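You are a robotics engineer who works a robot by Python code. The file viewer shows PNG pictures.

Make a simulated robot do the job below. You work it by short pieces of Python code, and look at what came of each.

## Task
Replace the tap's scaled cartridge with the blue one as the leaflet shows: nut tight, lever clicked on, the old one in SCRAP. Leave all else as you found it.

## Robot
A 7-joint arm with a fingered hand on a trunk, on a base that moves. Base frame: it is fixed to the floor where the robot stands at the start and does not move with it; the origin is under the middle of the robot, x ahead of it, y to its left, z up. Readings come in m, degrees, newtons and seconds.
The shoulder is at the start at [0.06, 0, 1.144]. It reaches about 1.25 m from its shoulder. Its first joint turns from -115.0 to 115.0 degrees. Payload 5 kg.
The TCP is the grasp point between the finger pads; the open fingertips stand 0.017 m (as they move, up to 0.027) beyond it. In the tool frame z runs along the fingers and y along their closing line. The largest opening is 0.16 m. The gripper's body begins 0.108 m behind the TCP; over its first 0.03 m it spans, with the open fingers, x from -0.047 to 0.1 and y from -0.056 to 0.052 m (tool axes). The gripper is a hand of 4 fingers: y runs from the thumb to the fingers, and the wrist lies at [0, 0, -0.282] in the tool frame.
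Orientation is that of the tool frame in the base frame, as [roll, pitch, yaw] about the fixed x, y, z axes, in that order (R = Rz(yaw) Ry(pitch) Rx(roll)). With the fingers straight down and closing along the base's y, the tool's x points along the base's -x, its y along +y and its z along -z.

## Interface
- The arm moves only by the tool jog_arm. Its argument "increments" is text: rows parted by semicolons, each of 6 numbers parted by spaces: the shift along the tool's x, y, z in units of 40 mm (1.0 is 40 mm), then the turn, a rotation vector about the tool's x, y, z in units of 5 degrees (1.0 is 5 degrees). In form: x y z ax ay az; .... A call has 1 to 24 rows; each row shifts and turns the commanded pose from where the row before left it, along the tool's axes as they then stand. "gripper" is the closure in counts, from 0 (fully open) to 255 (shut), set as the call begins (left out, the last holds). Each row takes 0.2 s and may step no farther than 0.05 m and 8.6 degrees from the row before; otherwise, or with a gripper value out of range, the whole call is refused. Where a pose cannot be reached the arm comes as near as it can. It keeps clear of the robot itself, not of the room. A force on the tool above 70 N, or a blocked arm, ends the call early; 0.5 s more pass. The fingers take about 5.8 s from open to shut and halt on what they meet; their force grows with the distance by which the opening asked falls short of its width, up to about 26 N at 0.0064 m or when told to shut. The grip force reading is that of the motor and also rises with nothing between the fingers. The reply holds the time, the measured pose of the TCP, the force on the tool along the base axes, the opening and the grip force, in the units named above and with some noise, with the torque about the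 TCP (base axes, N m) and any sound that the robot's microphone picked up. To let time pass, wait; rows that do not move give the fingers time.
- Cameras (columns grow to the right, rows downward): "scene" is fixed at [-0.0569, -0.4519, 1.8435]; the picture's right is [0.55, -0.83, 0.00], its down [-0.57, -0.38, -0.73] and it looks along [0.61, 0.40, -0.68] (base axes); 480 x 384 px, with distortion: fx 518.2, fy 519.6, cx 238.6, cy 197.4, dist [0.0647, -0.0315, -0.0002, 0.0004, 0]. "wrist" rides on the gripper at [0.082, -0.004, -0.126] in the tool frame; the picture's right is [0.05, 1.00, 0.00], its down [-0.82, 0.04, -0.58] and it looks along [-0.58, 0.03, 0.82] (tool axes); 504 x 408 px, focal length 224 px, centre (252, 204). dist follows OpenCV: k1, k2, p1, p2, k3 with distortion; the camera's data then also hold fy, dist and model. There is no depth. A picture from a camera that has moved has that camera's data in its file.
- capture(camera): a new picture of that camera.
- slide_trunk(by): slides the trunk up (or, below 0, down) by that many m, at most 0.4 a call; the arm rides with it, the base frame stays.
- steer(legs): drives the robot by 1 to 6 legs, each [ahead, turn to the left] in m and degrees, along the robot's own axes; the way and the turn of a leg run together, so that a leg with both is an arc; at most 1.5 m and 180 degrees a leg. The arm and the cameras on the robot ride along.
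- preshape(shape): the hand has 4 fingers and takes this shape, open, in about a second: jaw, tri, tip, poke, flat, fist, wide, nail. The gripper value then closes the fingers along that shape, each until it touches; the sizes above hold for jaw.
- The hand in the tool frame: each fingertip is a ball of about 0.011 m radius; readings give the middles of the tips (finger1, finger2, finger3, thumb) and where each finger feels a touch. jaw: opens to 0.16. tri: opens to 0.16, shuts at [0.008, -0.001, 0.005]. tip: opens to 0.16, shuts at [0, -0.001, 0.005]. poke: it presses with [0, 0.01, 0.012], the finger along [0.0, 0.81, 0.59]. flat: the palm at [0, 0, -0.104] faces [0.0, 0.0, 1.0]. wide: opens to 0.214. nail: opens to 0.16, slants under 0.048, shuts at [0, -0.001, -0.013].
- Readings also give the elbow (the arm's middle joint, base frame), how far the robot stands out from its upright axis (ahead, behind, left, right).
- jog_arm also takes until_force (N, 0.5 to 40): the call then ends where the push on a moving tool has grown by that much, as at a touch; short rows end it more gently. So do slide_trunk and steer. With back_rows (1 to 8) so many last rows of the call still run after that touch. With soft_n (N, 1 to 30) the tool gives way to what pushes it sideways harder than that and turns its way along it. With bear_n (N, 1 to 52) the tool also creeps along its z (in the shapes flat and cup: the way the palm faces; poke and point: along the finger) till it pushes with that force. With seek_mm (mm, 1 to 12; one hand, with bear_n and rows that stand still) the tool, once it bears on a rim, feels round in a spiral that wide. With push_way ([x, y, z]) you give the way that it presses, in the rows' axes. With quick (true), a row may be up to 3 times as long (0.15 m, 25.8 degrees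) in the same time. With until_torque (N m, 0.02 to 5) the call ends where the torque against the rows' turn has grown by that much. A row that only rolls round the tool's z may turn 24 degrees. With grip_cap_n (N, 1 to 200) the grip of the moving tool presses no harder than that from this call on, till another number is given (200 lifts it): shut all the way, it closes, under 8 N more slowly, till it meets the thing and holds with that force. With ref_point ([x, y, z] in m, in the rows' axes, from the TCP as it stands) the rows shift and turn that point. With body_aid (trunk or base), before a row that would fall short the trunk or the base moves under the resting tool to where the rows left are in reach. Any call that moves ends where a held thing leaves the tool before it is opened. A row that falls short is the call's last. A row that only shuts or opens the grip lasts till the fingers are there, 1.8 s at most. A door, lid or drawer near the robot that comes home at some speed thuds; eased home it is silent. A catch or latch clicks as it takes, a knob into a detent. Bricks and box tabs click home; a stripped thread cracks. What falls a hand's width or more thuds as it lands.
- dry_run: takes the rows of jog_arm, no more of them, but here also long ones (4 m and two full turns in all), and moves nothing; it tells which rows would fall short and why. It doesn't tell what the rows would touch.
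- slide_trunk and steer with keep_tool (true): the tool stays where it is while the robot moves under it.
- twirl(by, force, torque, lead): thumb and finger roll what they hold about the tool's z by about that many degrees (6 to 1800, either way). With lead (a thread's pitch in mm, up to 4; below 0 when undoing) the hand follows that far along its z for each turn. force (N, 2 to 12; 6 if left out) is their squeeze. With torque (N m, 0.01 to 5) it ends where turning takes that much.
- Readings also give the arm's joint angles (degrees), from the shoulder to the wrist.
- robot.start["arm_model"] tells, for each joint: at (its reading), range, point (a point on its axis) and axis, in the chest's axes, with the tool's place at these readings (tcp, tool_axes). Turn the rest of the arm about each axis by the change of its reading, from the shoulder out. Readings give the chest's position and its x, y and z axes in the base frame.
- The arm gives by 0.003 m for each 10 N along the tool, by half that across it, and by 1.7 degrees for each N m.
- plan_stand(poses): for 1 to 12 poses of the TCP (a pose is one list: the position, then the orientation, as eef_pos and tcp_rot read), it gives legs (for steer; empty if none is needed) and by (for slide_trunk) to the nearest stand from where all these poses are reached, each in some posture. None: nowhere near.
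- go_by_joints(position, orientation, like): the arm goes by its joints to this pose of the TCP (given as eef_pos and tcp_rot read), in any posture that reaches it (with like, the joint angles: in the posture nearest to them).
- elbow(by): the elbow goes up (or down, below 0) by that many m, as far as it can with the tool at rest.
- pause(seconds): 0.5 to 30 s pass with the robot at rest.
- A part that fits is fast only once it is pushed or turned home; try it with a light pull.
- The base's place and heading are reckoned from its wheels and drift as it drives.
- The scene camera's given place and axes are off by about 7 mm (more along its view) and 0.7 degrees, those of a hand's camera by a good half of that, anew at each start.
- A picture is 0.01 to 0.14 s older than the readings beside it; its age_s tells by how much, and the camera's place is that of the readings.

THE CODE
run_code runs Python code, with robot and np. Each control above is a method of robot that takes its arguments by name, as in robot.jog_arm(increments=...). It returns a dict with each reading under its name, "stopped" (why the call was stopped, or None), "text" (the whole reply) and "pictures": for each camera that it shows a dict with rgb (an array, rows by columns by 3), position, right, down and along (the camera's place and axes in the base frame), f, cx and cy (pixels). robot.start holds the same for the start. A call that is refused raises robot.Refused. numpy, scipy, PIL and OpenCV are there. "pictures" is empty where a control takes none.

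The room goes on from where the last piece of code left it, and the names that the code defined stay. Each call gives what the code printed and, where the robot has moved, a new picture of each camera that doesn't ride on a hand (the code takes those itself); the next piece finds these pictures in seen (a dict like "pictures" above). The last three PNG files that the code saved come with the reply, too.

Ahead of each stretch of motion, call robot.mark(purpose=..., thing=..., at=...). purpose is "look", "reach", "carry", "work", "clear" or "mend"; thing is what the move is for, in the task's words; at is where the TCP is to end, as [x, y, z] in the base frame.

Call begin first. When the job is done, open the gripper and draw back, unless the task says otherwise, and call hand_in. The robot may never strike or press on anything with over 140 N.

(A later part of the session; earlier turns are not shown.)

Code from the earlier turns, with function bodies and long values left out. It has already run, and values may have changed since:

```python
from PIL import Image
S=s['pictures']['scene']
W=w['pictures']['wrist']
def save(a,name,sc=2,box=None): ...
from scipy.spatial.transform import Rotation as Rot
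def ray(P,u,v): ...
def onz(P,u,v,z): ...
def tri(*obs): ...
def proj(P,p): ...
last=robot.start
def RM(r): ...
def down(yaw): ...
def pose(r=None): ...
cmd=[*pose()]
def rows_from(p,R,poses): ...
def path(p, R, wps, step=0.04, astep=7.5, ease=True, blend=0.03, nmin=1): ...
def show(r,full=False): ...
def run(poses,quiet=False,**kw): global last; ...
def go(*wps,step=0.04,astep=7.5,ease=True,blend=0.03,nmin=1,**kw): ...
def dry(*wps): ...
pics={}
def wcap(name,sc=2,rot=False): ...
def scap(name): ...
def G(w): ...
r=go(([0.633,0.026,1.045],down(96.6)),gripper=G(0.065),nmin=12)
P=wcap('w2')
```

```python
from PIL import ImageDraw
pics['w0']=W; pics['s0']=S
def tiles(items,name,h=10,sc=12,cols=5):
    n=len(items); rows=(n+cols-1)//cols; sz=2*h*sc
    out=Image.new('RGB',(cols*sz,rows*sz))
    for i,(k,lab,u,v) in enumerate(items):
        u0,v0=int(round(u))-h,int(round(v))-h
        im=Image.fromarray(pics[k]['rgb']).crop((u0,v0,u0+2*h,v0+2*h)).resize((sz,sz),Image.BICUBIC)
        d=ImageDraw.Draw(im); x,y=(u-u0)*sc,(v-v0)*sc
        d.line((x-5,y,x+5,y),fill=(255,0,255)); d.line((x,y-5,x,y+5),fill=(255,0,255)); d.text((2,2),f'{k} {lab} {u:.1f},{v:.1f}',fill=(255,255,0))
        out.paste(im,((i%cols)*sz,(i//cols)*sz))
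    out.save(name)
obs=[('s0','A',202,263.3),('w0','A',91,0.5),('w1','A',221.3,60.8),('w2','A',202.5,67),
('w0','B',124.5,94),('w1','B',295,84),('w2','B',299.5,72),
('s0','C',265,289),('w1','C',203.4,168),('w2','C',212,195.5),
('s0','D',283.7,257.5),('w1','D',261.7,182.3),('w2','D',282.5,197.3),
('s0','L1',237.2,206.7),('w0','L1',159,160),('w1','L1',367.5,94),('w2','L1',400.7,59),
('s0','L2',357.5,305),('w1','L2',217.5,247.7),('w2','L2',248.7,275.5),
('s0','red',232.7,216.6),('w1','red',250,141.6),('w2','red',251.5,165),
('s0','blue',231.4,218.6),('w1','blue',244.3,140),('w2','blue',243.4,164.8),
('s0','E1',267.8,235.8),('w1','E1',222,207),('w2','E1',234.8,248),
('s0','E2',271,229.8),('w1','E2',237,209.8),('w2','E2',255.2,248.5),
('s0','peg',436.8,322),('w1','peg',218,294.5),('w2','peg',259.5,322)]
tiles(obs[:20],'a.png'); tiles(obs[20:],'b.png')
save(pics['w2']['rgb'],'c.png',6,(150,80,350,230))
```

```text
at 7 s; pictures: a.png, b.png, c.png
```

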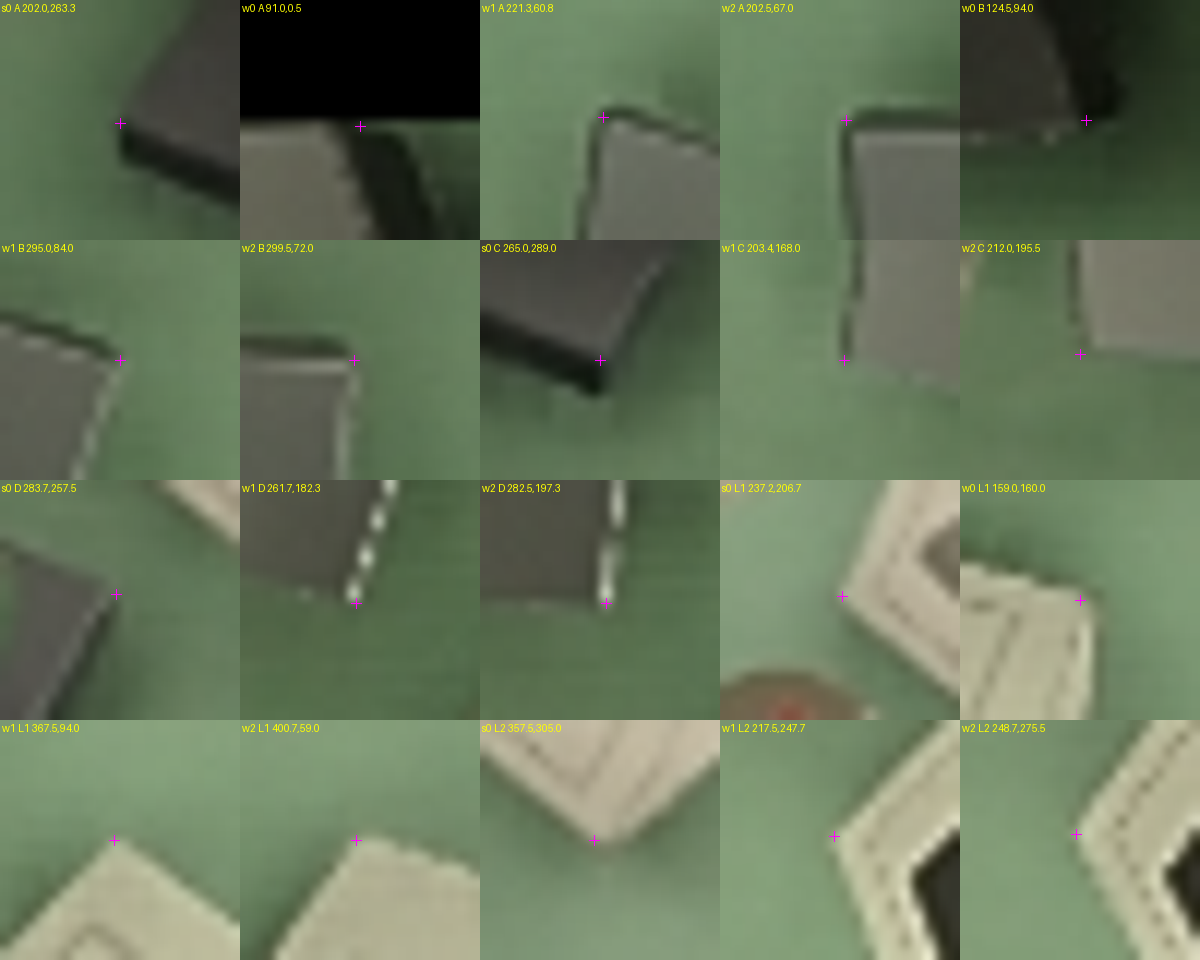

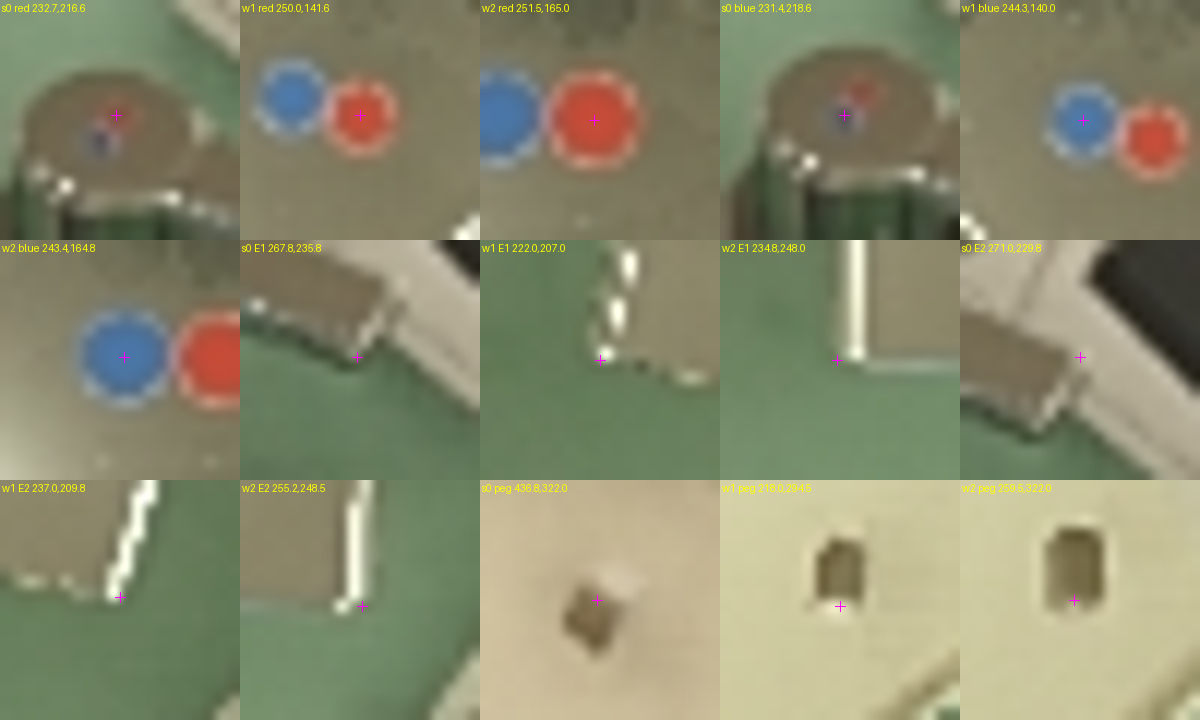

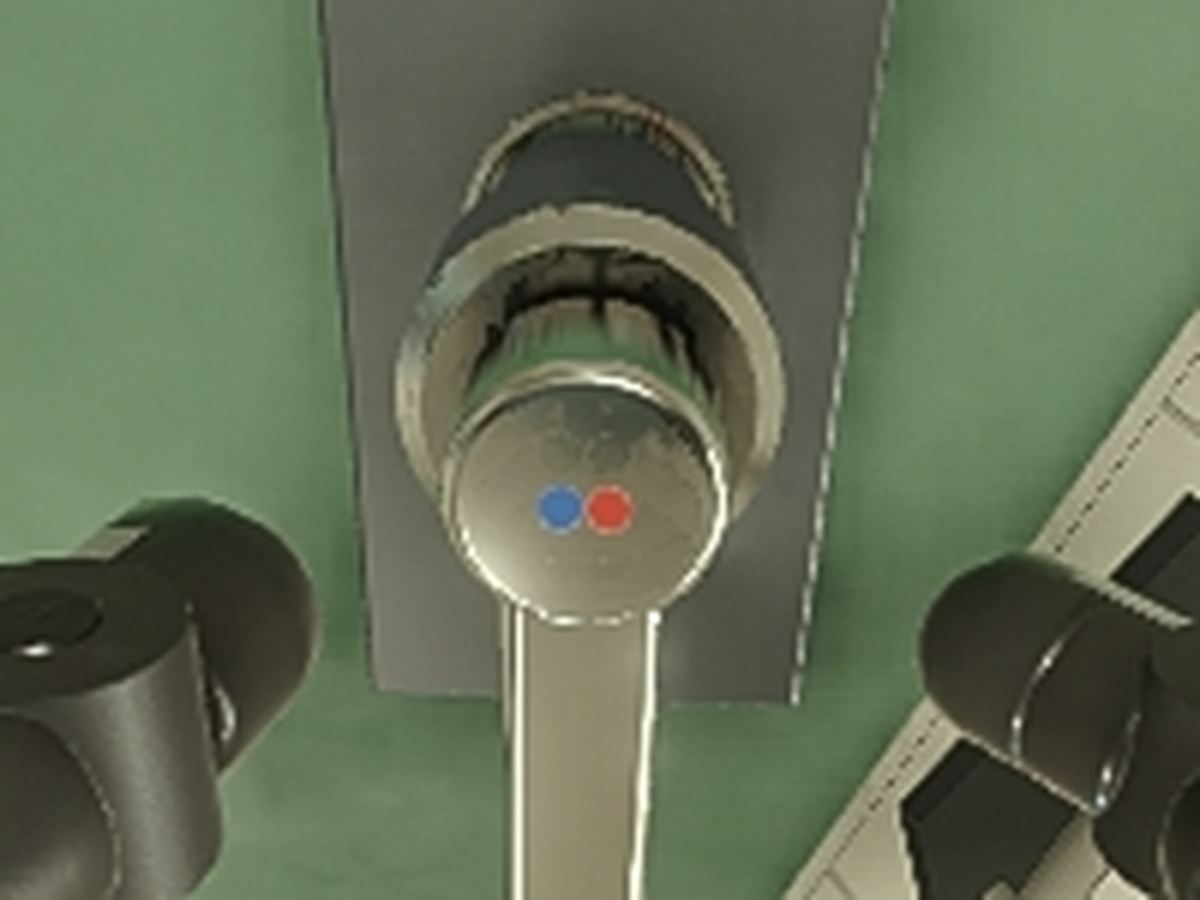

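```python
from scipy.optimize import least_squares
obs=[('s0','A',202,263.3),('w1','A',221.1,61.0),('w2','A',202.4,67.5),
('w0','B',124.3,94.2),('w1','B',295,83.8),('w2','B',299.5,71.8),
('s0','C',265.3,289),('w1','C',203.6,168),('w2','C',212.3,195.2),
('s0','D',283.9,257.3),('w1','D',261.9,182.3),('w2','D',283,197.5),
('s0','L1',237.0,206.7),('w0','L1',159.5,159.6),('w1','L1',367.5,93.8),('w2','L1',400.7,58.7),
('s0','L2',357.7,305.5),('w1','L2',217.5,247.7),('w2','L2',248.7,275.5),
('s0','red',232.9,216.7),('w1','red',250.1,141.8),('w2','red',251.4,164.9),
('s0','blue',231.4,218.7),('w1','blue',244.3,140.1),('w2','blue',243.4,164.7),
('s0','E1',267.8,235.8),('w1','E1',222,207),('w2','E1',235.7,248.7),
('s0','E2',271,230.6),('w1','E2',237,210.2),('w2','E2',255.0,249.2),
('s0','peg',438.2,320.9),('w1','peg',217.2,294.5),('w2','peg',259.5,323.3)]
tipobs=[([0.0002,0.0415,0.006],318.8,187.5),([0.0005,-0.0461,0.0043],184.2,182.5)]
p2,R2=pose(last)
cal=np.zeros(12)
def corr(P,c=None,extra=None):
    c=cal if c is None else c
    e=c[:6] if 'dist' in P else c[6:12]
    if extra is not None: e=e+extra
    M=np.stack([P['right'],P['down'],P['along']],1); Q=dict(P)
    Q['position']=P['position']+M@e[:3]; M=M@Rot.from_rotvec(e[3:]).as_matrix()
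    Q['right'],Q['down'],Q['along']=M.T; return Q
def bundle(obs,usetips=True,extra_res=None):
    names=sorted({o[1] for o in obs}); views=sorted({o[0] for o in obs if o[0][0]=='w'})
    X0=np.array([tri(*[(pics[k],u,v) for k,n,u,v in obs if n==nm])[0] for nm in names])
    nv=len(views)
    def res(x):
        c=x[:12]; ev=x[12:12+6*nv].reshape(-1,6); X=dict(zip(names,x[12+6*nv:].reshape(-1,3)))
        C={k:corr(pics[k],c,ev[views.index(k)] if k in views else None) for k in {o[0] for o in obs}}
        r=[(proj(C[k],X[n])-[u,v])/(0.25 if n in('red','blue') else 0.5) for k,n,u,v in obs]
        r.append(c/np.r_[.005,.005,.008,[np.radians(.6)]*3,.003,.003,.005,[np.radians(.4)]*3])
        r.append((ev/np.r_[[.0003]*3,[np.radians(.06)]*3]).ravel())
        r.append(np.array([X[a][2]-X['A'][2] for a in 'BCD']+[X['L1'][2]-X['L2'][2],X['red'][2]-X['blue'][2]])/0.0004)
        if usetips:
            for t,u,v in tipobs: r.append((proj(corr(pics['w2'],c),p2+R2.apply(t))-[u,v])/2.0)
        if extra_res: r.append(extra_res(X,c))
        return np.concatenate(r)
    s=least_squares(res,np.r_[np.zeros(12+6*nv),X0.ravel()],x_scale=0.001)
    sd=np.sqrt(np.diag(np.linalg.inv(s.jac.T@s.jac)))
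    X=dict(zip(names,s.x[12+6*nv:].reshape(-1,3)))
    print('cost',s.cost,'cal',s.x[:12],'sd',sd[6:12])
    for n,q in zip(names,sd[12+6*nv:].reshape(-1,3)): print(n,X[n],q)
    return s.x[:12],X
c,X=bundle(obs,False)
cal,X=bundle(obs,True)
d=X['A']+X['B']-X['C']-X['D']; print(np.degrees(np.arctan2(d[1],d[0])),np.linalg.norm(d)/2,np.linalg.norm(X['A']-X['B']))
```

```text
cost 15.036808811615678 cal [-0.0013 -0.0039  0.0037  0.0027 -0.0038 -0.0176 -0.0002  0.0022  0.0061
 -0.0003 -0.0069 -0.0041] sd [0.0015 0.0023 0.0035 0.0036 0.0049 0.0042]
A [0.5684 0.0732 0.8782] [0.0011 0.0011 0.0048]
B [0.6745 0.0875 0.8783] [0.0013 0.0013 0.0048]
C [ 0.5905 -0.0924  0.8782] [0.0017 0.002  0.0048]
D [ 0.6978 -0.0783  0.8782] [0.002  0.0021 0.0048]
E1 [ 0.6318 -0.067   1.0058] [0.0016 0.0019 0.0043]
E2 [ 0.6513 -0.0644  1.0054] [0.0017 0.002  0.0043]
L1 [0.7823 0.1178 0.871 ] [0.0019 0.0017 0.005 ]
L2 [ 0.677  -0.2838  0.871 ] [0.0028 0.0031 0.005 ]
blue [0.6258 0.0276 1.0087] [0.0013 0.0014 0.0042]
peg [ 0.7299 -0.4441  0.8844] [0.0037 0.0041 0.0053]
red [0.632  0.0284 1.0088] [0.0013 0.0014 0.0042]
cost 15.5405829274926 cal [-0.0015 -0.0038  0.0036  0.0027 -0.0032 -0.0154 -0.0007  0.0033  0.0059
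  0.0011 -0.0081 -0.0021] sd [0.0011 0.001  0.002  0.0033 0.0047 0.0033]
A [0.5681 0.0728 0.8789] [0.0008 0.001  0.0031]
B [0.6743 0.0868 0.8789] [0.001  0.0011 0.0031]
C [ 0.5897 -0.0928  0.8789] [0.0013 0.0018 0.0031]
D [ 0.6971 -0.0789  0.8788] [0.0015 0.0019 0.0031]
E1 [ 0.6311 -0.0676  1.0064] [0.0011 0.0018 0.0026]
E2 [ 0.6506 -0.0651  1.0061] [0.0011 0.0018 0.0026]
L1 [0.7822 0.1169 0.8715] [0.0016 0.0015 0.0033]
L2 [ 0.6758 -0.2842  0.8715] [0.0022 0.0029 0.0033]
blue [0.6253 0.0269 1.0094] [0.0008 0.0012 0.0025]
peg [ 0.7283 -0.4445  0.8847] [0.003  0.0038 0.0036]
red [0.6315 0.0277 1.0095] [0.0008 0.0012 0.0025]
97.64339292452222 0.16713825810606556 0.10712349718525528
at 7 s; pictures: none, as the robot has not moved
```

```python
AX=np.array([0.6284,0.0273]); YAW=97.6
def overlay(k,name,circs=(),pts=(),box=None,sc=6,lines=()):
    P=corr(pics[k]); box=box or (0,0,P['rgb'].shape[1],P['rgb'].shape[0])
    im=Image.fromarray(P['rgb']).crop(box); im=im.resize((int(im.width*sc),int(im.height*sc)),Image.BICUBIC); d=ImageDraw.Draw(im)
    cols=[(255,0,255),(0,255,255),(255,255,0),(255,0,0),(0,255,0),(0,0,255)]
    for i,(c,r) in enumerate(circs):
        a=np.linspace(0,2*np.pi,49); q=(proj(P,np.array(c)+r*np.c_[np.cos(a),np.sin(a),0*a])-box[:2])*sc
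        for x,y in q: d.ellipse((x-1,y-1,x+1,y+1),fill=cols[i%6])
    for i,p in enumerate(pts):
        x,y=(proj(P,p)-box[:2])*sc; d.line((x-6,y,x+6,y),fill=cols[i%6]); d.line((x,y-6,x,y+6),fill=cols[i%6])
    for i,l in enumerate(lines):
        q=(proj(P,np.array(l))-box[:2])*sc; d.line([tuple(x) for x in q],fill=cols[i%6])
    im.save(name)
cs=[([*AX,1.007],0.0182),([*AX,0.981],0.0182),([*AX,0.974],0.0295),([*AX,0.882],0.029)]
overlay('w2','a.png',cs,box=(190,80,310,210),sc=7); overlay('s0','b.png',cs,box=(195,200,295,300),sc=9); overlay('w0','c.png',cs,box=(0,0,130,110),sc=7)
```

```text
at 7 s; pictures: a.png, b.png, c.png
```

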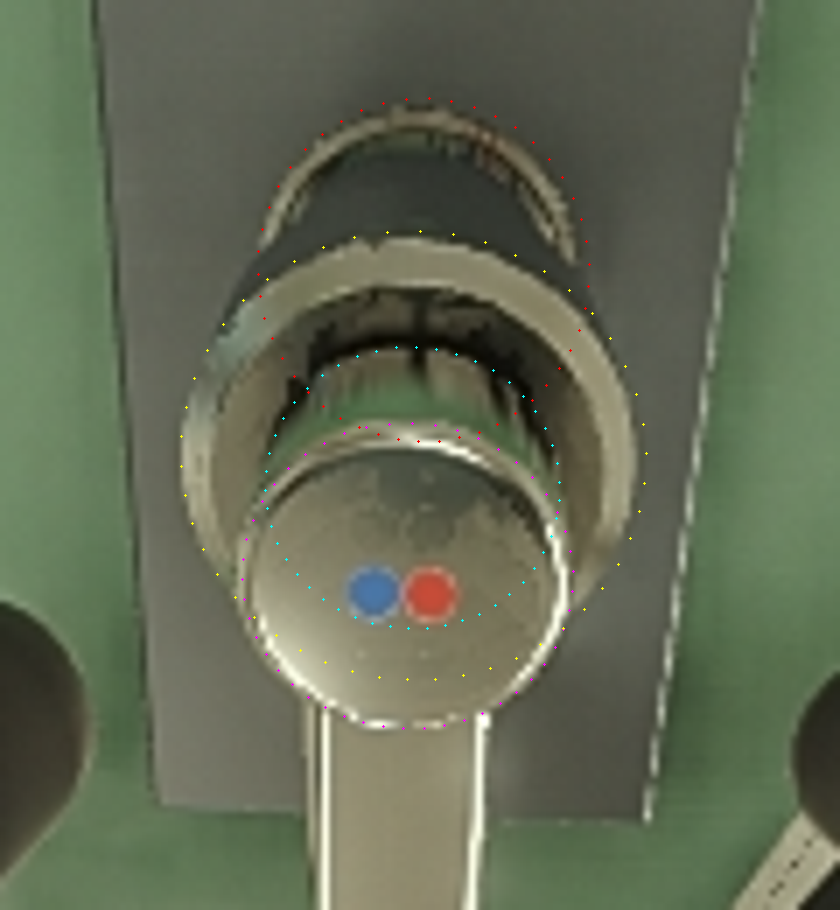

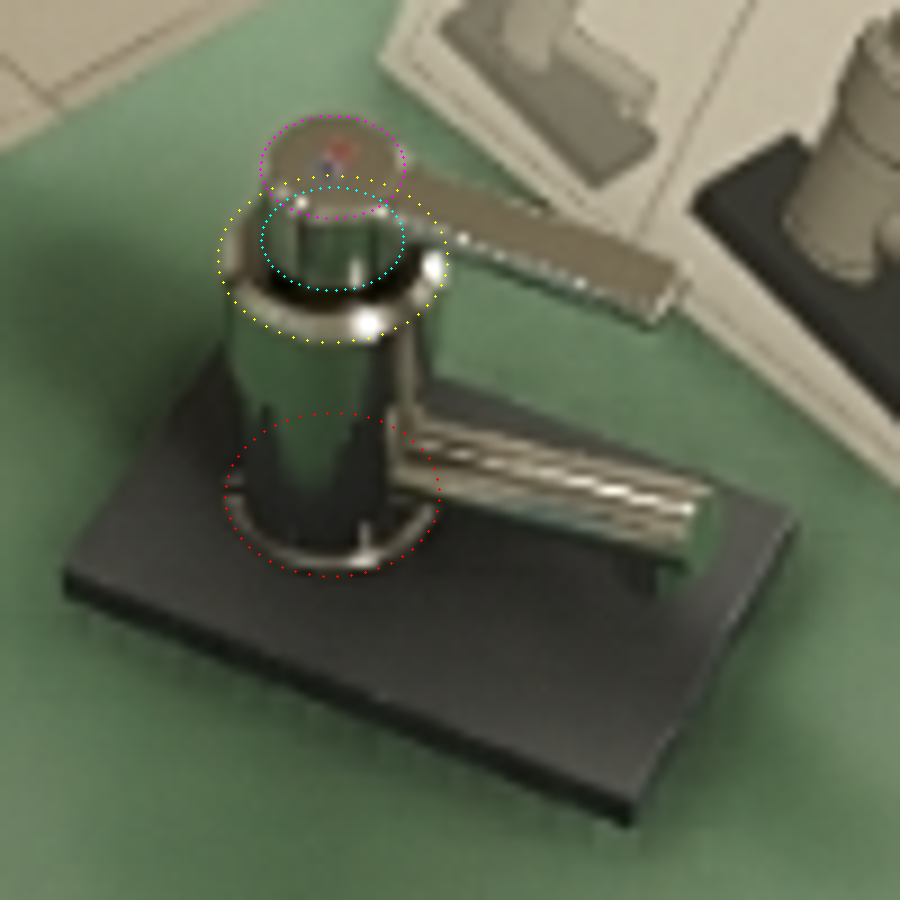

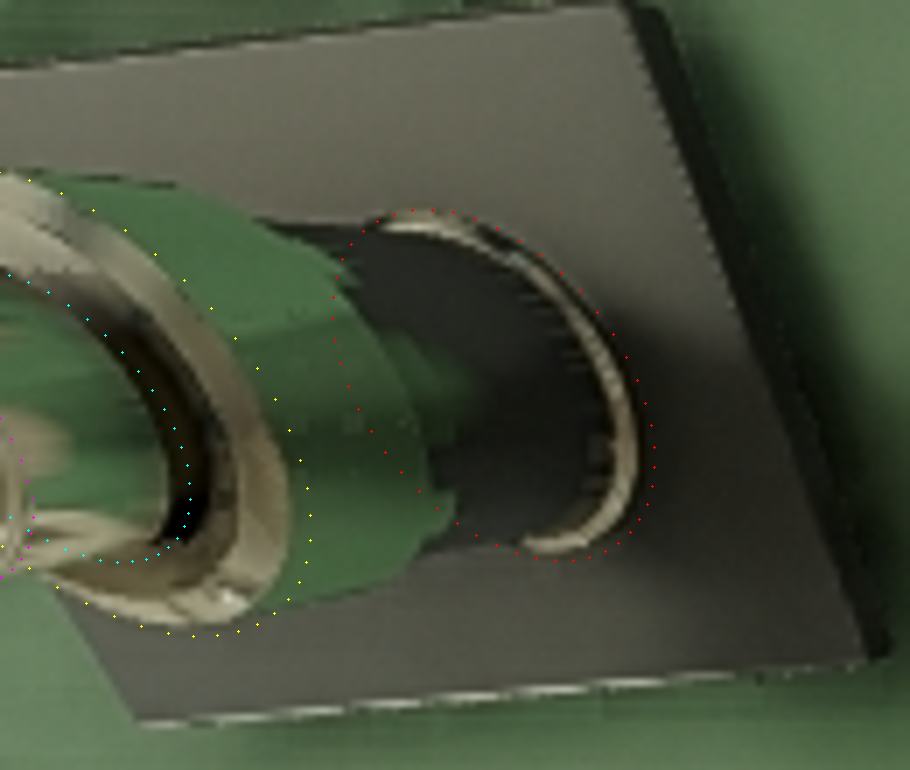

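```python
AX=np.array([0.6281,0.0272])
robot.mark(purpose='reach',thing='lever',at=[*AX,1.002])
r=go(([*AX,1.002],down(YAW)),step=0.012,gripper=G(0.048))
P=wcap('w3')
overlay('w3','a.png',cs,box=(150,80,350,270),sc=5)
```

```text
{'stopped': None, 'time_s': 8.1, 'eef_pos': [0.6291, 0.0266, 1.0009], 'tcp_rot': [-179.9, -0.1, 97.7], 'force': [-0.1, 0.3, 0.6], 'ft_torque': [-0.01, 0.0, 0.01], 'width': 0.0475, 'gripper_force': 0.1, 'fingertips': [[0.0306, 0.1252, -0.0153], [0.0011, 0.035, 0.0066], [-0.0293, 0.1233, -0.013], [-0.0002, -0.0367, 0.0049]], 'joint angles': [-7.4, 21.8, -5.6, 115.3, 3.2, 43.1, -7.9], "joints allow a turn about the tool's z of": [230.0, -220.0]}
at 8 s; pictures: scene, w3.png, a.png
```

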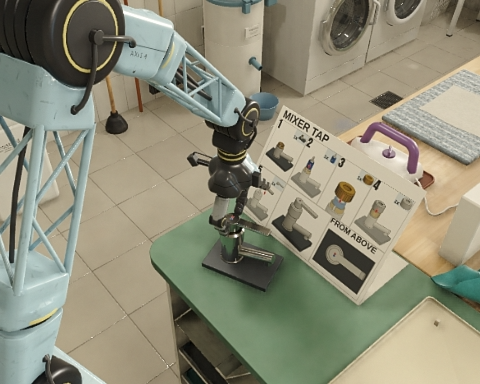

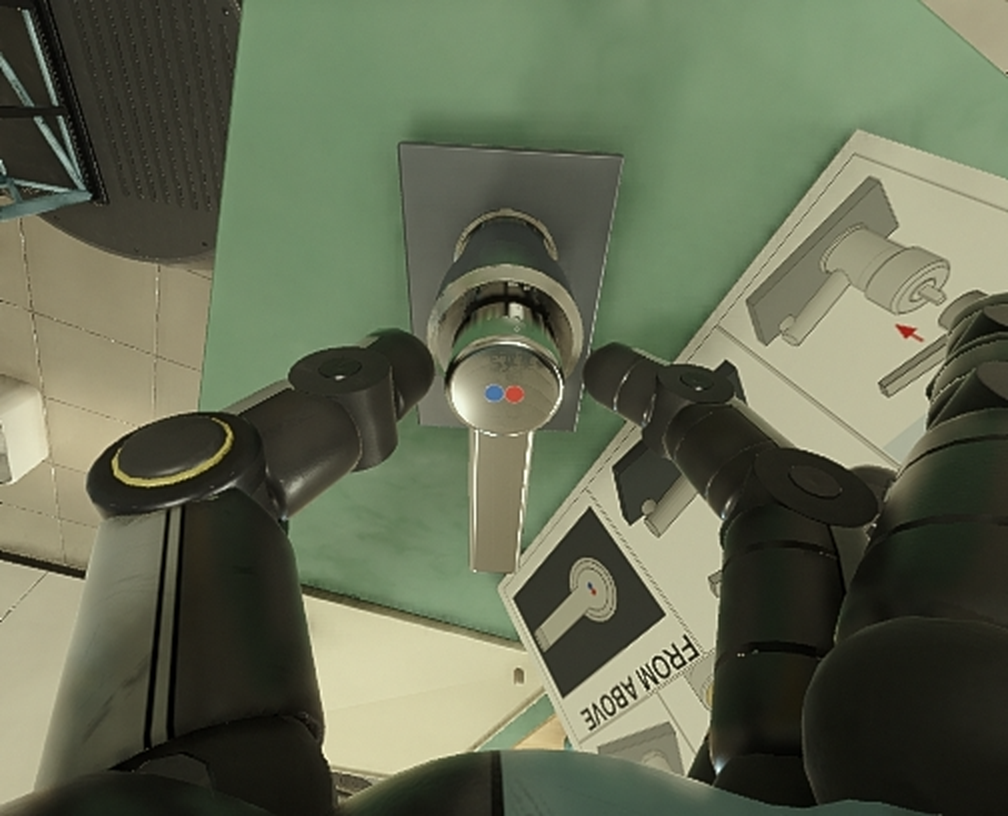

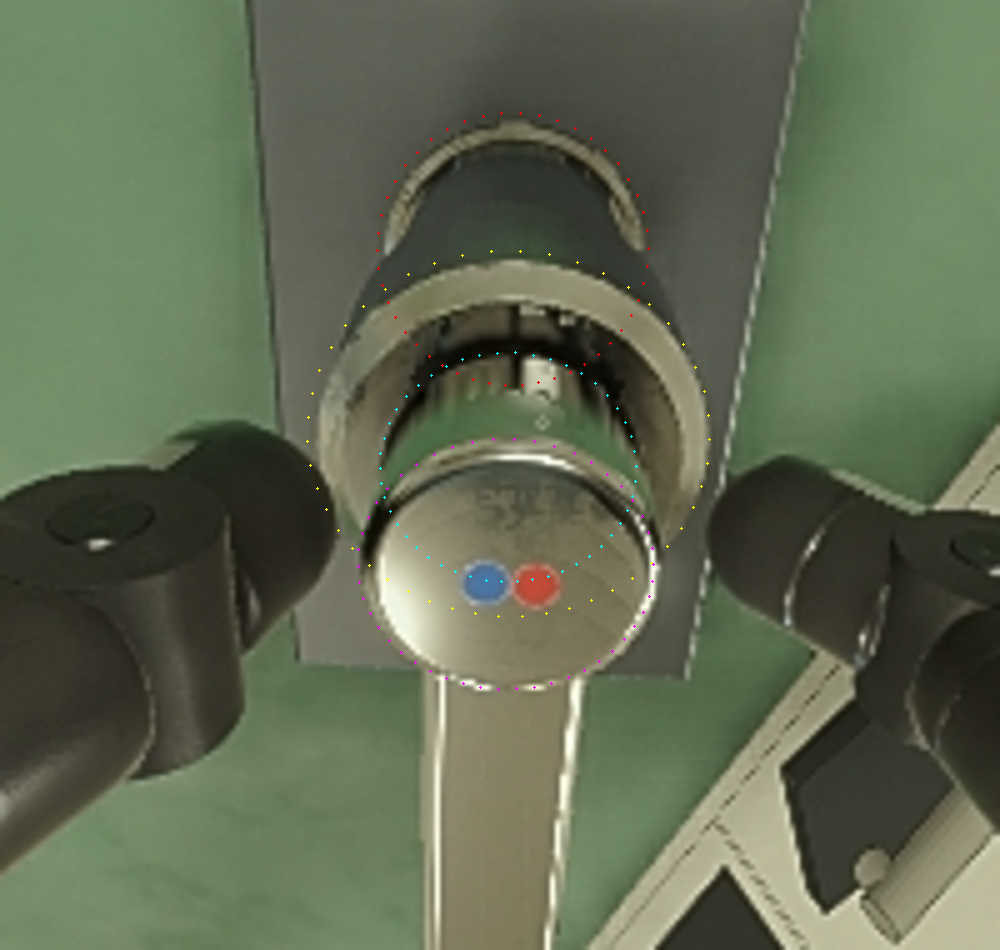

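```python
def still(n=1,**kw): return run([(cmd[0],cmd[1])]*n,**kw)
r=still(1,gripper=255); print(r['text'])
P=wcap('w4')
```

```text
{'stopped': None, 'time_s': 9.6, 'eef_pos': [0.6282, 0.0285, 1.0003], 'tcp_rot': [-179.9, -0.1, 97.7], 'force': [-0.8, 0.2, -0.6], 'mean force': [-0.09, 0.24, 0.03], 'ft_torque': [-0.02, -0.02, -0.03], 'width': 0.0327, 'gripper_force': 25.9, 'fingertips': [[0.0303, 0.1111, -0.0029], [0.0, 0.0245, 0.0055], [-0.0299, 0.1124, -0.0036], [0.0001, -0.0294, 0.0041]], 'touch': [None, [-0.0007, 0.018, 0.0061], None, [-0.0023, -0.0197, 0.0039]], 'joint angles': [-7.4, 21.8, -5.6, 115.4, 3.3, 43.0, -7.9], "joints allow a turn about the tool's z of": [230.0, -220.0]}
time_s: 9.6
eef_pos: [0.6282, 0.0285, 1.0003]
tcp_rot: [-179.9, -0.1, 97.7]
force: [-0.8, 0.2, -0.6]
mean force: [-0.09, 0.24, 0.03]
ft_torque: [-0.02, -0.02, -0.03]
width: 0.0327
gripper_force: 25.9
shape: tip
fingertips: [[0.0303, 0.1111, -0.0029], [0.0, 0.0245, 0.0055], [-0.0299, 0.1124, -0.0036], [0.0001, -0.0294, 0.0041]]
touch: [-, [-0.0007, 0.018, 0.0061], -, [-0.0023, -0.0197, 0.0039]]
joint angles: [-7.4, 21.8, -5.6, 115.4, 3.3, 43.0, -7.9]
elbow: [0.2831, 0.0232, 1.5909]
joints allow a turn about the tool's z of: [230.0, -220.0]
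trunk travel left (down, up): [-0.499, 0.491]
robot x, y, heading: [0.0005, 0.0014, -0.2]
stands out: [0.759, 0.31, 0.35, 0.35]
chest position: [0.0002, -0.0004, 1.1436]
chest axes: [[1.0, 0.0001, -0.0001], [-0.0001, 1.0, -0.0002], [0.0001, 0.0002, 1.0]]
at 10 s; pictures: scene, w4.png
```

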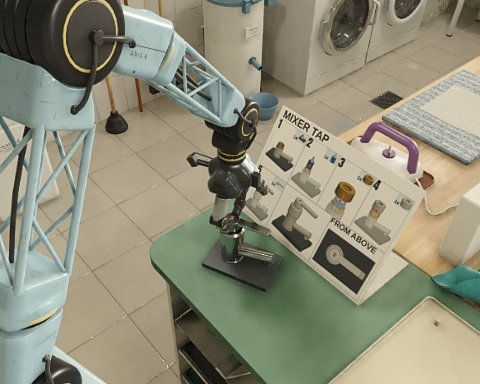

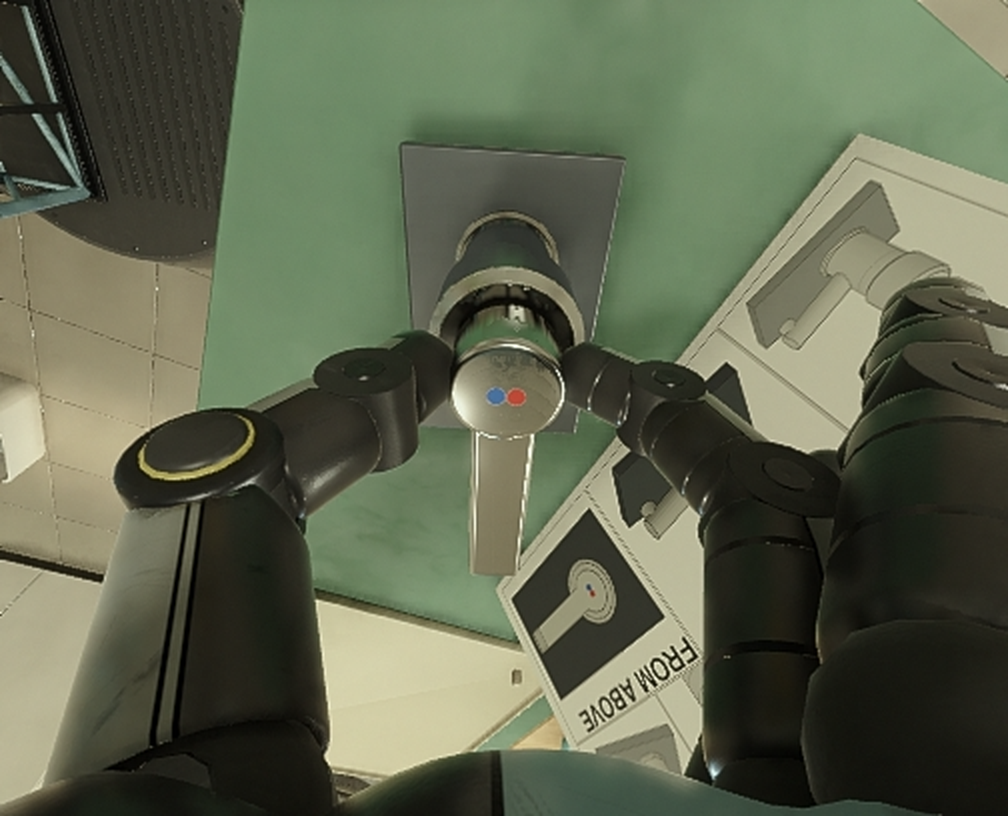

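```python
lever_grip=pose(last)
robot.mark(purpose='work',thing='lever',at=[*AX,1.045])
r=go(([*AX,1.045],down(YAW)),step=0.005,until_force=35)
P=wcap('w5')
save(scap('s5')['rgb'],'b.png',8,(180,160,300,300))
```

```text
{'stopped': None, 'time_s': 12.1, 'eef_pos': [0.6288, 0.0282, 1.0446], 'tcp_rot': [-179.9, -0.2, 97.7], 'force': [-0.2, -0.1, -0.7], 'ft_torque': [0.04, 0.0, 0.04], 'width': 0.0323, 'gripper_force': 26.4, 'fingertips': [[0.0293, 0.0935, 0.0039], [0.0, 0.0245, 0.0055], [-0.03, 0.0955, 0.0051], [0.0003, -0.0282, 0.0048]], 'touch': [None, [-0.0012, 0.0182, 0.0064], None, [-0.0016, -0.0192, 0.0041]], 'joint angles': [-7.6, 18.5, -5.8, 113.7, 2.7, 48.0, -7.4], "joints allow a turn about the tool's z of": [230.0, -220.0], 'heard': 'pop'}
at 12 s; pictures: scene, w5.png, b.png
```

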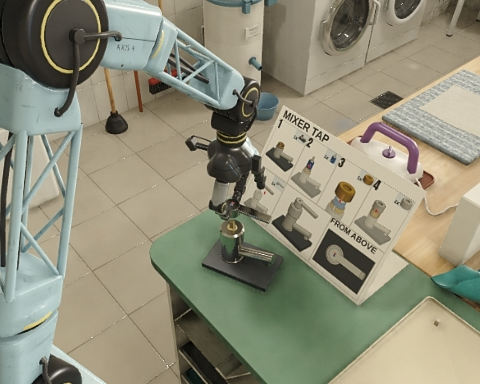

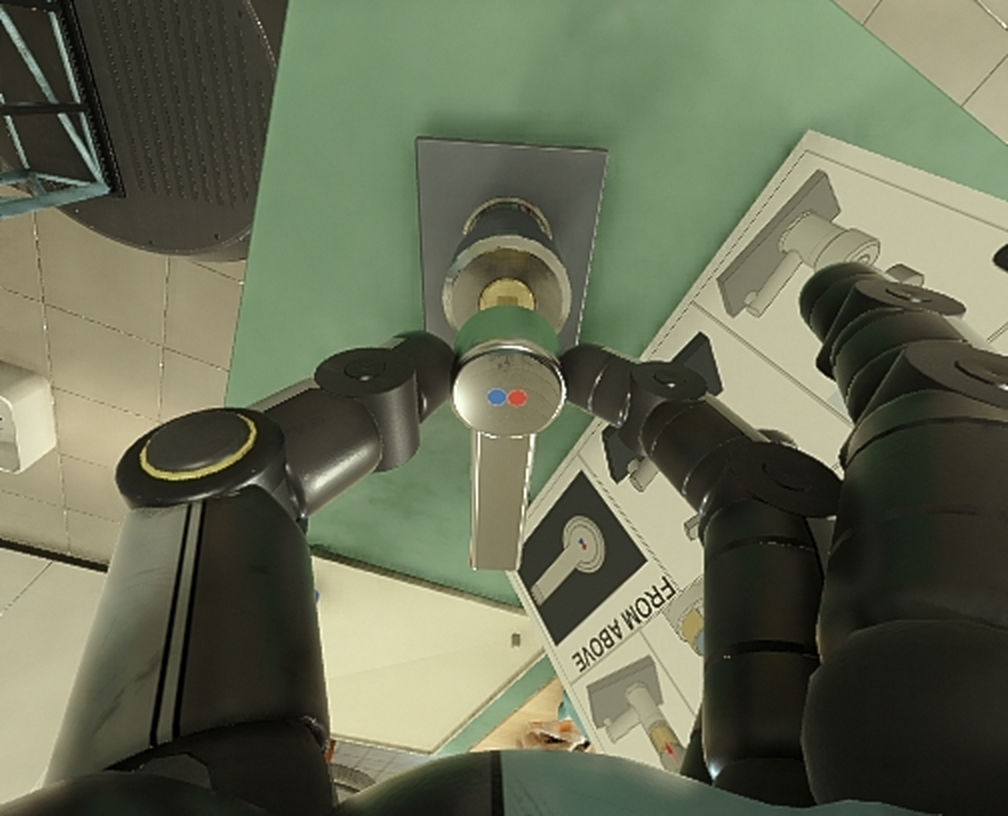

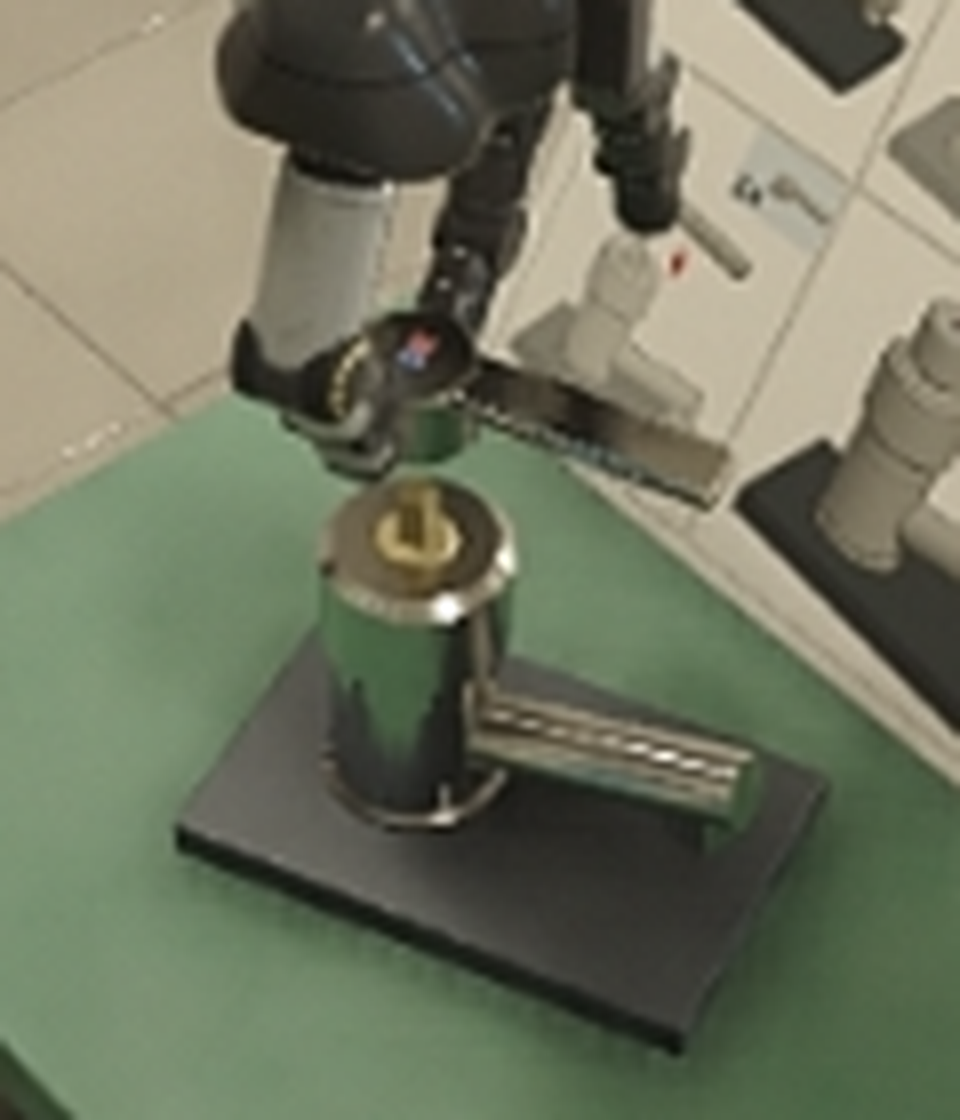

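```python
robot.mark(purpose='carry',thing='lever',at=[0.728,-0.4445,0.893])
r=go(([0.59,-0.24,1.065],down(84)),([0.635,-0.435,1.01],down(73)),step=0.045,blend=0.08)
P=wcap('w6')
```

```text
{'stopped': None, 'time_s': 14.9, 'eef_pos': [0.6353, -0.4348, 1.0103], 'tcp_rot': [-179.9, 0.0, 72.9], 'force': [0.1, 0.8, -0.7], 'ft_torque': [0.02, -0.02, 0.03], 'width': 0.0323, 'gripper_force': 26.9, 'fingertips': [[0.0293, 0.0935, 0.0039], [0.0, 0.0245, 0.0055], [-0.03, 0.0955, 0.0051], [0.0003, -0.0282, 0.0048]], 'touch': [None, [-0.0008, 0.0179, 0.0061], None, [-0.0014, -0.0198, 0.0043]], 'joint angles': [24.9, 36.2, -17.5, 90.7, 12.5, 55.0, -29.3], "joints allow a turn about the tool's z of": [230.0, -190.0]}
at 15 s; pictures: scene, w6.png
```

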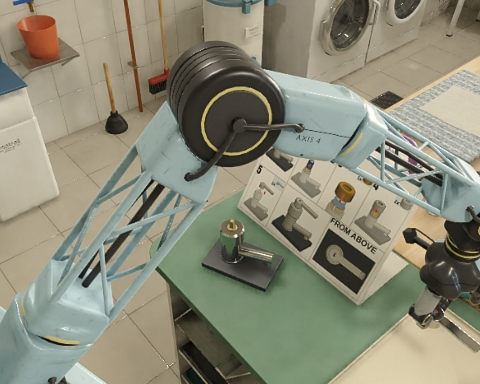

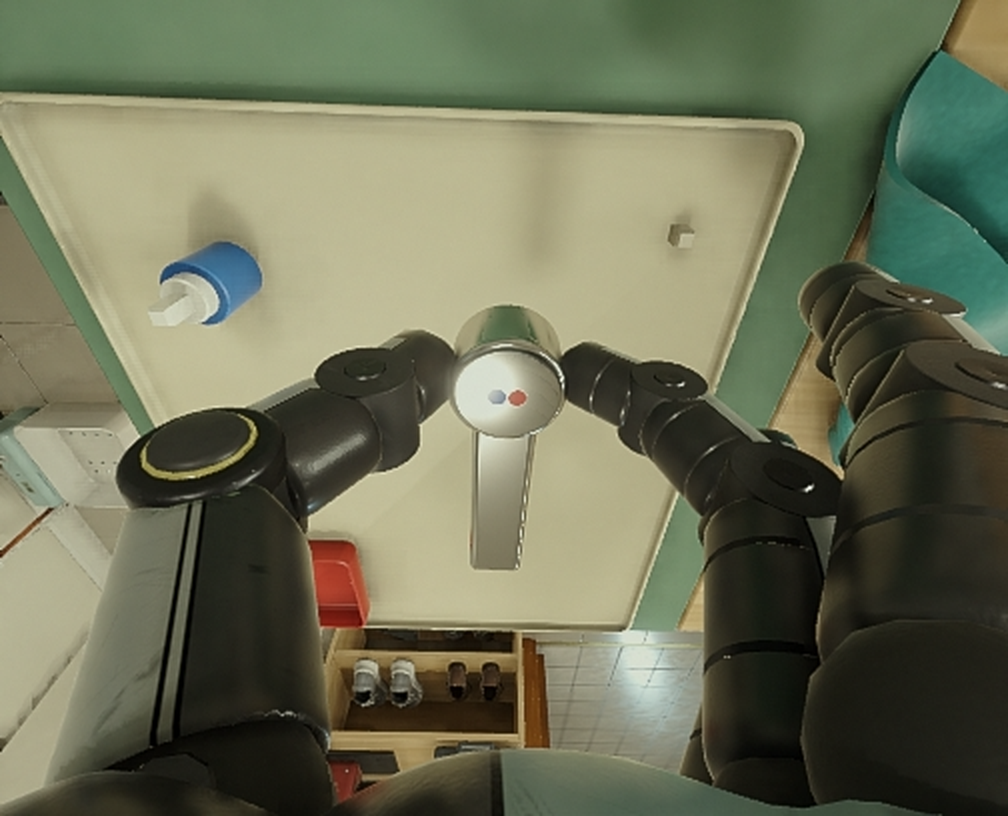

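```python
def avgcap(name,cam='wrist',n=8):
    Ps=[robot.capture(camera=cam)['pictures'][cam] for _ in range(n)]
    P=dict(Ps[0]); P['rgb']=np.mean([p['rgb'] for p in Ps],0).round().astype(np.uint8)
    print('cam sd',np.std([p['position'] for p in Ps],0))
    for k in('position','right','down','along'): P[k]=np.mean([p[k] for p in Ps],0)
    pics[name]=P; return P
P=avgcap('w6'); avgcap('s6','scene')
save(P['rgb'],'a.png',25,(325,103,357,135)); save(P['rgb'],'b.png',12,(65,108,145,178)); save(pics['s6']['rgb'],'c.png',18,(208,208,258,258))
C=corr(P)
for nm,u,v,z in [('pegtop',343,120.5,0.885),('corner',402,61,0.882),('corner',0,46,0.882),('corner',316,315,0.882),('cart',114,138,0.873),('stem',79,159,0.95),('bin',178,271,0.9),('bin',186,312,0.9)]: print(nm,onz(C,u,v,z))
```

```text
cam sd [0. 0. 0.]
cam sd [0. 0. 0.]
pegtop [ 0.7308 -0.447   0.885 ]
corner [ 0.7862 -0.4063  0.882 ]
corner [ 0.4296 -0.3032  0.882 ]
corner [ 0.6689 -0.8374  0.882 ]
cart [ 0.4743 -0.4057  0.873 ]
stem [ 0.4874 -0.4012  0.95  ]
bin [ 0.4649 -0.6172  0.9   ]
bin [ 0.427  -0.7335  0.9   ]
at 15 s; pictures: a.png, b.png, c.png
```

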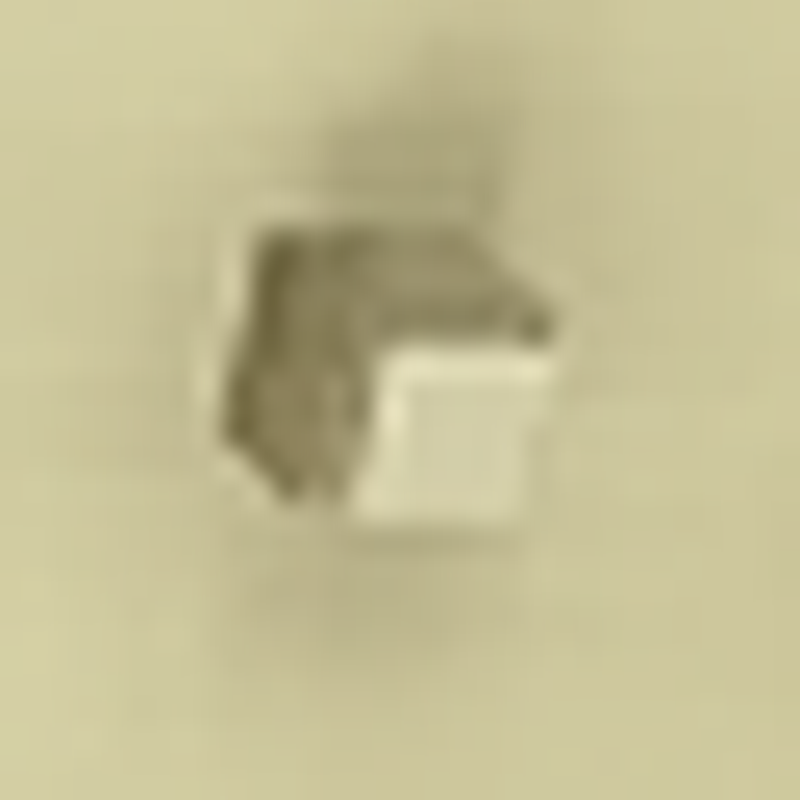

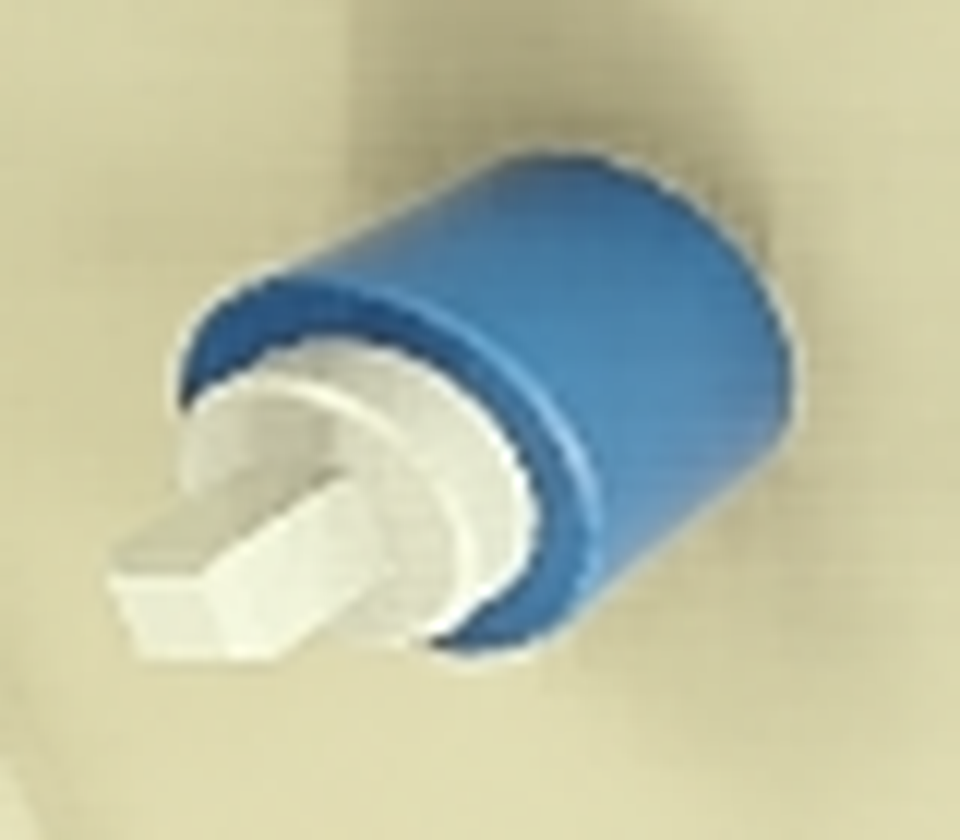

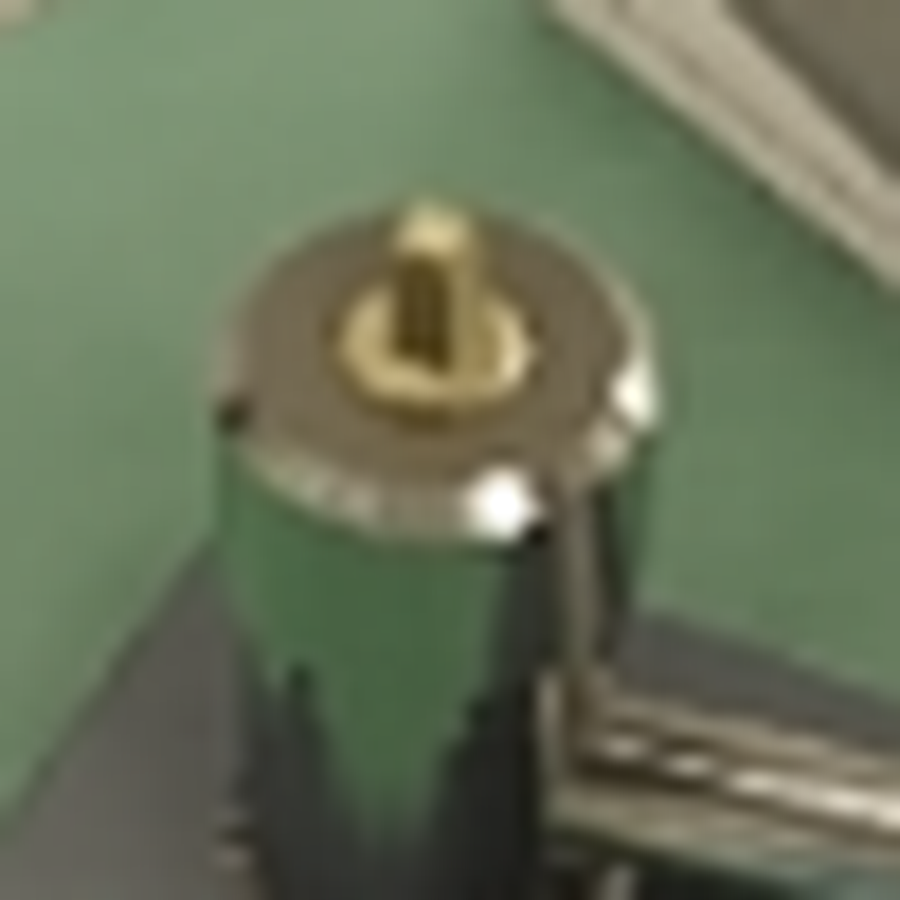

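```python
def dots(k):
    a=pics[k]['rgb'].astype(float); out={}
    for nm,m in(('red',a[...,0]-a[...,1]>45),('blue',a[...,2]-a[...,0]>20)):
        m=m.copy(); m[:120]=0; m[230:]=0; m[:,:225]=0; m[:,285:]=0
        y,x=np.nonzero(m); out[nm]=(x.mean()+.5,y.mean()+.5)
    return out
for k in('w2','w3','w4','w5','w6'): print(k,dots(k))
new=[('w3',n,*uv) for n,uv in dots('w3').items()]+[('w3','A',199,72),('w3','B',312.3,78.3),('w3','C',209.8,212),('w3','D',287.8,216),('w3','L1',428.7,64.5),('w3','L2',248.7,293.5),
('w5','A',207.7,69.3),('w5','B',304.6,75.7),('w5','L1',403.5,64.8),('w6','peg',343.05,120.4)]
tiles(new,'a.png')
```

```text
w2 {'red': (np.float64(251.5), np.float64(165.0)), 'blue': (np.float64(243.35365853658536), np.float64(164.64634146341464))}
w3 {'red': (np.float64(257.38709677419354), np.float64(197.09677419354838)), 'blue': (np.float64(247.16666666666666), np.float64(196.76315789473685))}
w4 {'red': (np.float64(258.3412698412698), np.float64(198.70634920634922)), 'blue': (np.float64(248.10714285714286), np.float64(198.10714285714286))}
w5 {'red': (np.float64(258.5), np.float64(199.0)), 'blue': (np.float64(248.69298245614036), np.float64(198.62280701754386))}
code15:6: RuntimeWarning: Mean of empty slice.
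  y,x=np.nonzero(m); out[nm]=(x.mean()+.5,y.mean()+.5)
numpy/_core/_methods.py:144: RuntimeWarning: invalid value encountered in scalar divide
  ret = ret.dtype.type(ret / rcount)
w6 {'red': (np.float64(259.1363636363636), np.float64(199.25)), 'blue': (np.float64(nan), np.float64(nan))}
at 15 s; pictures: a.png
```

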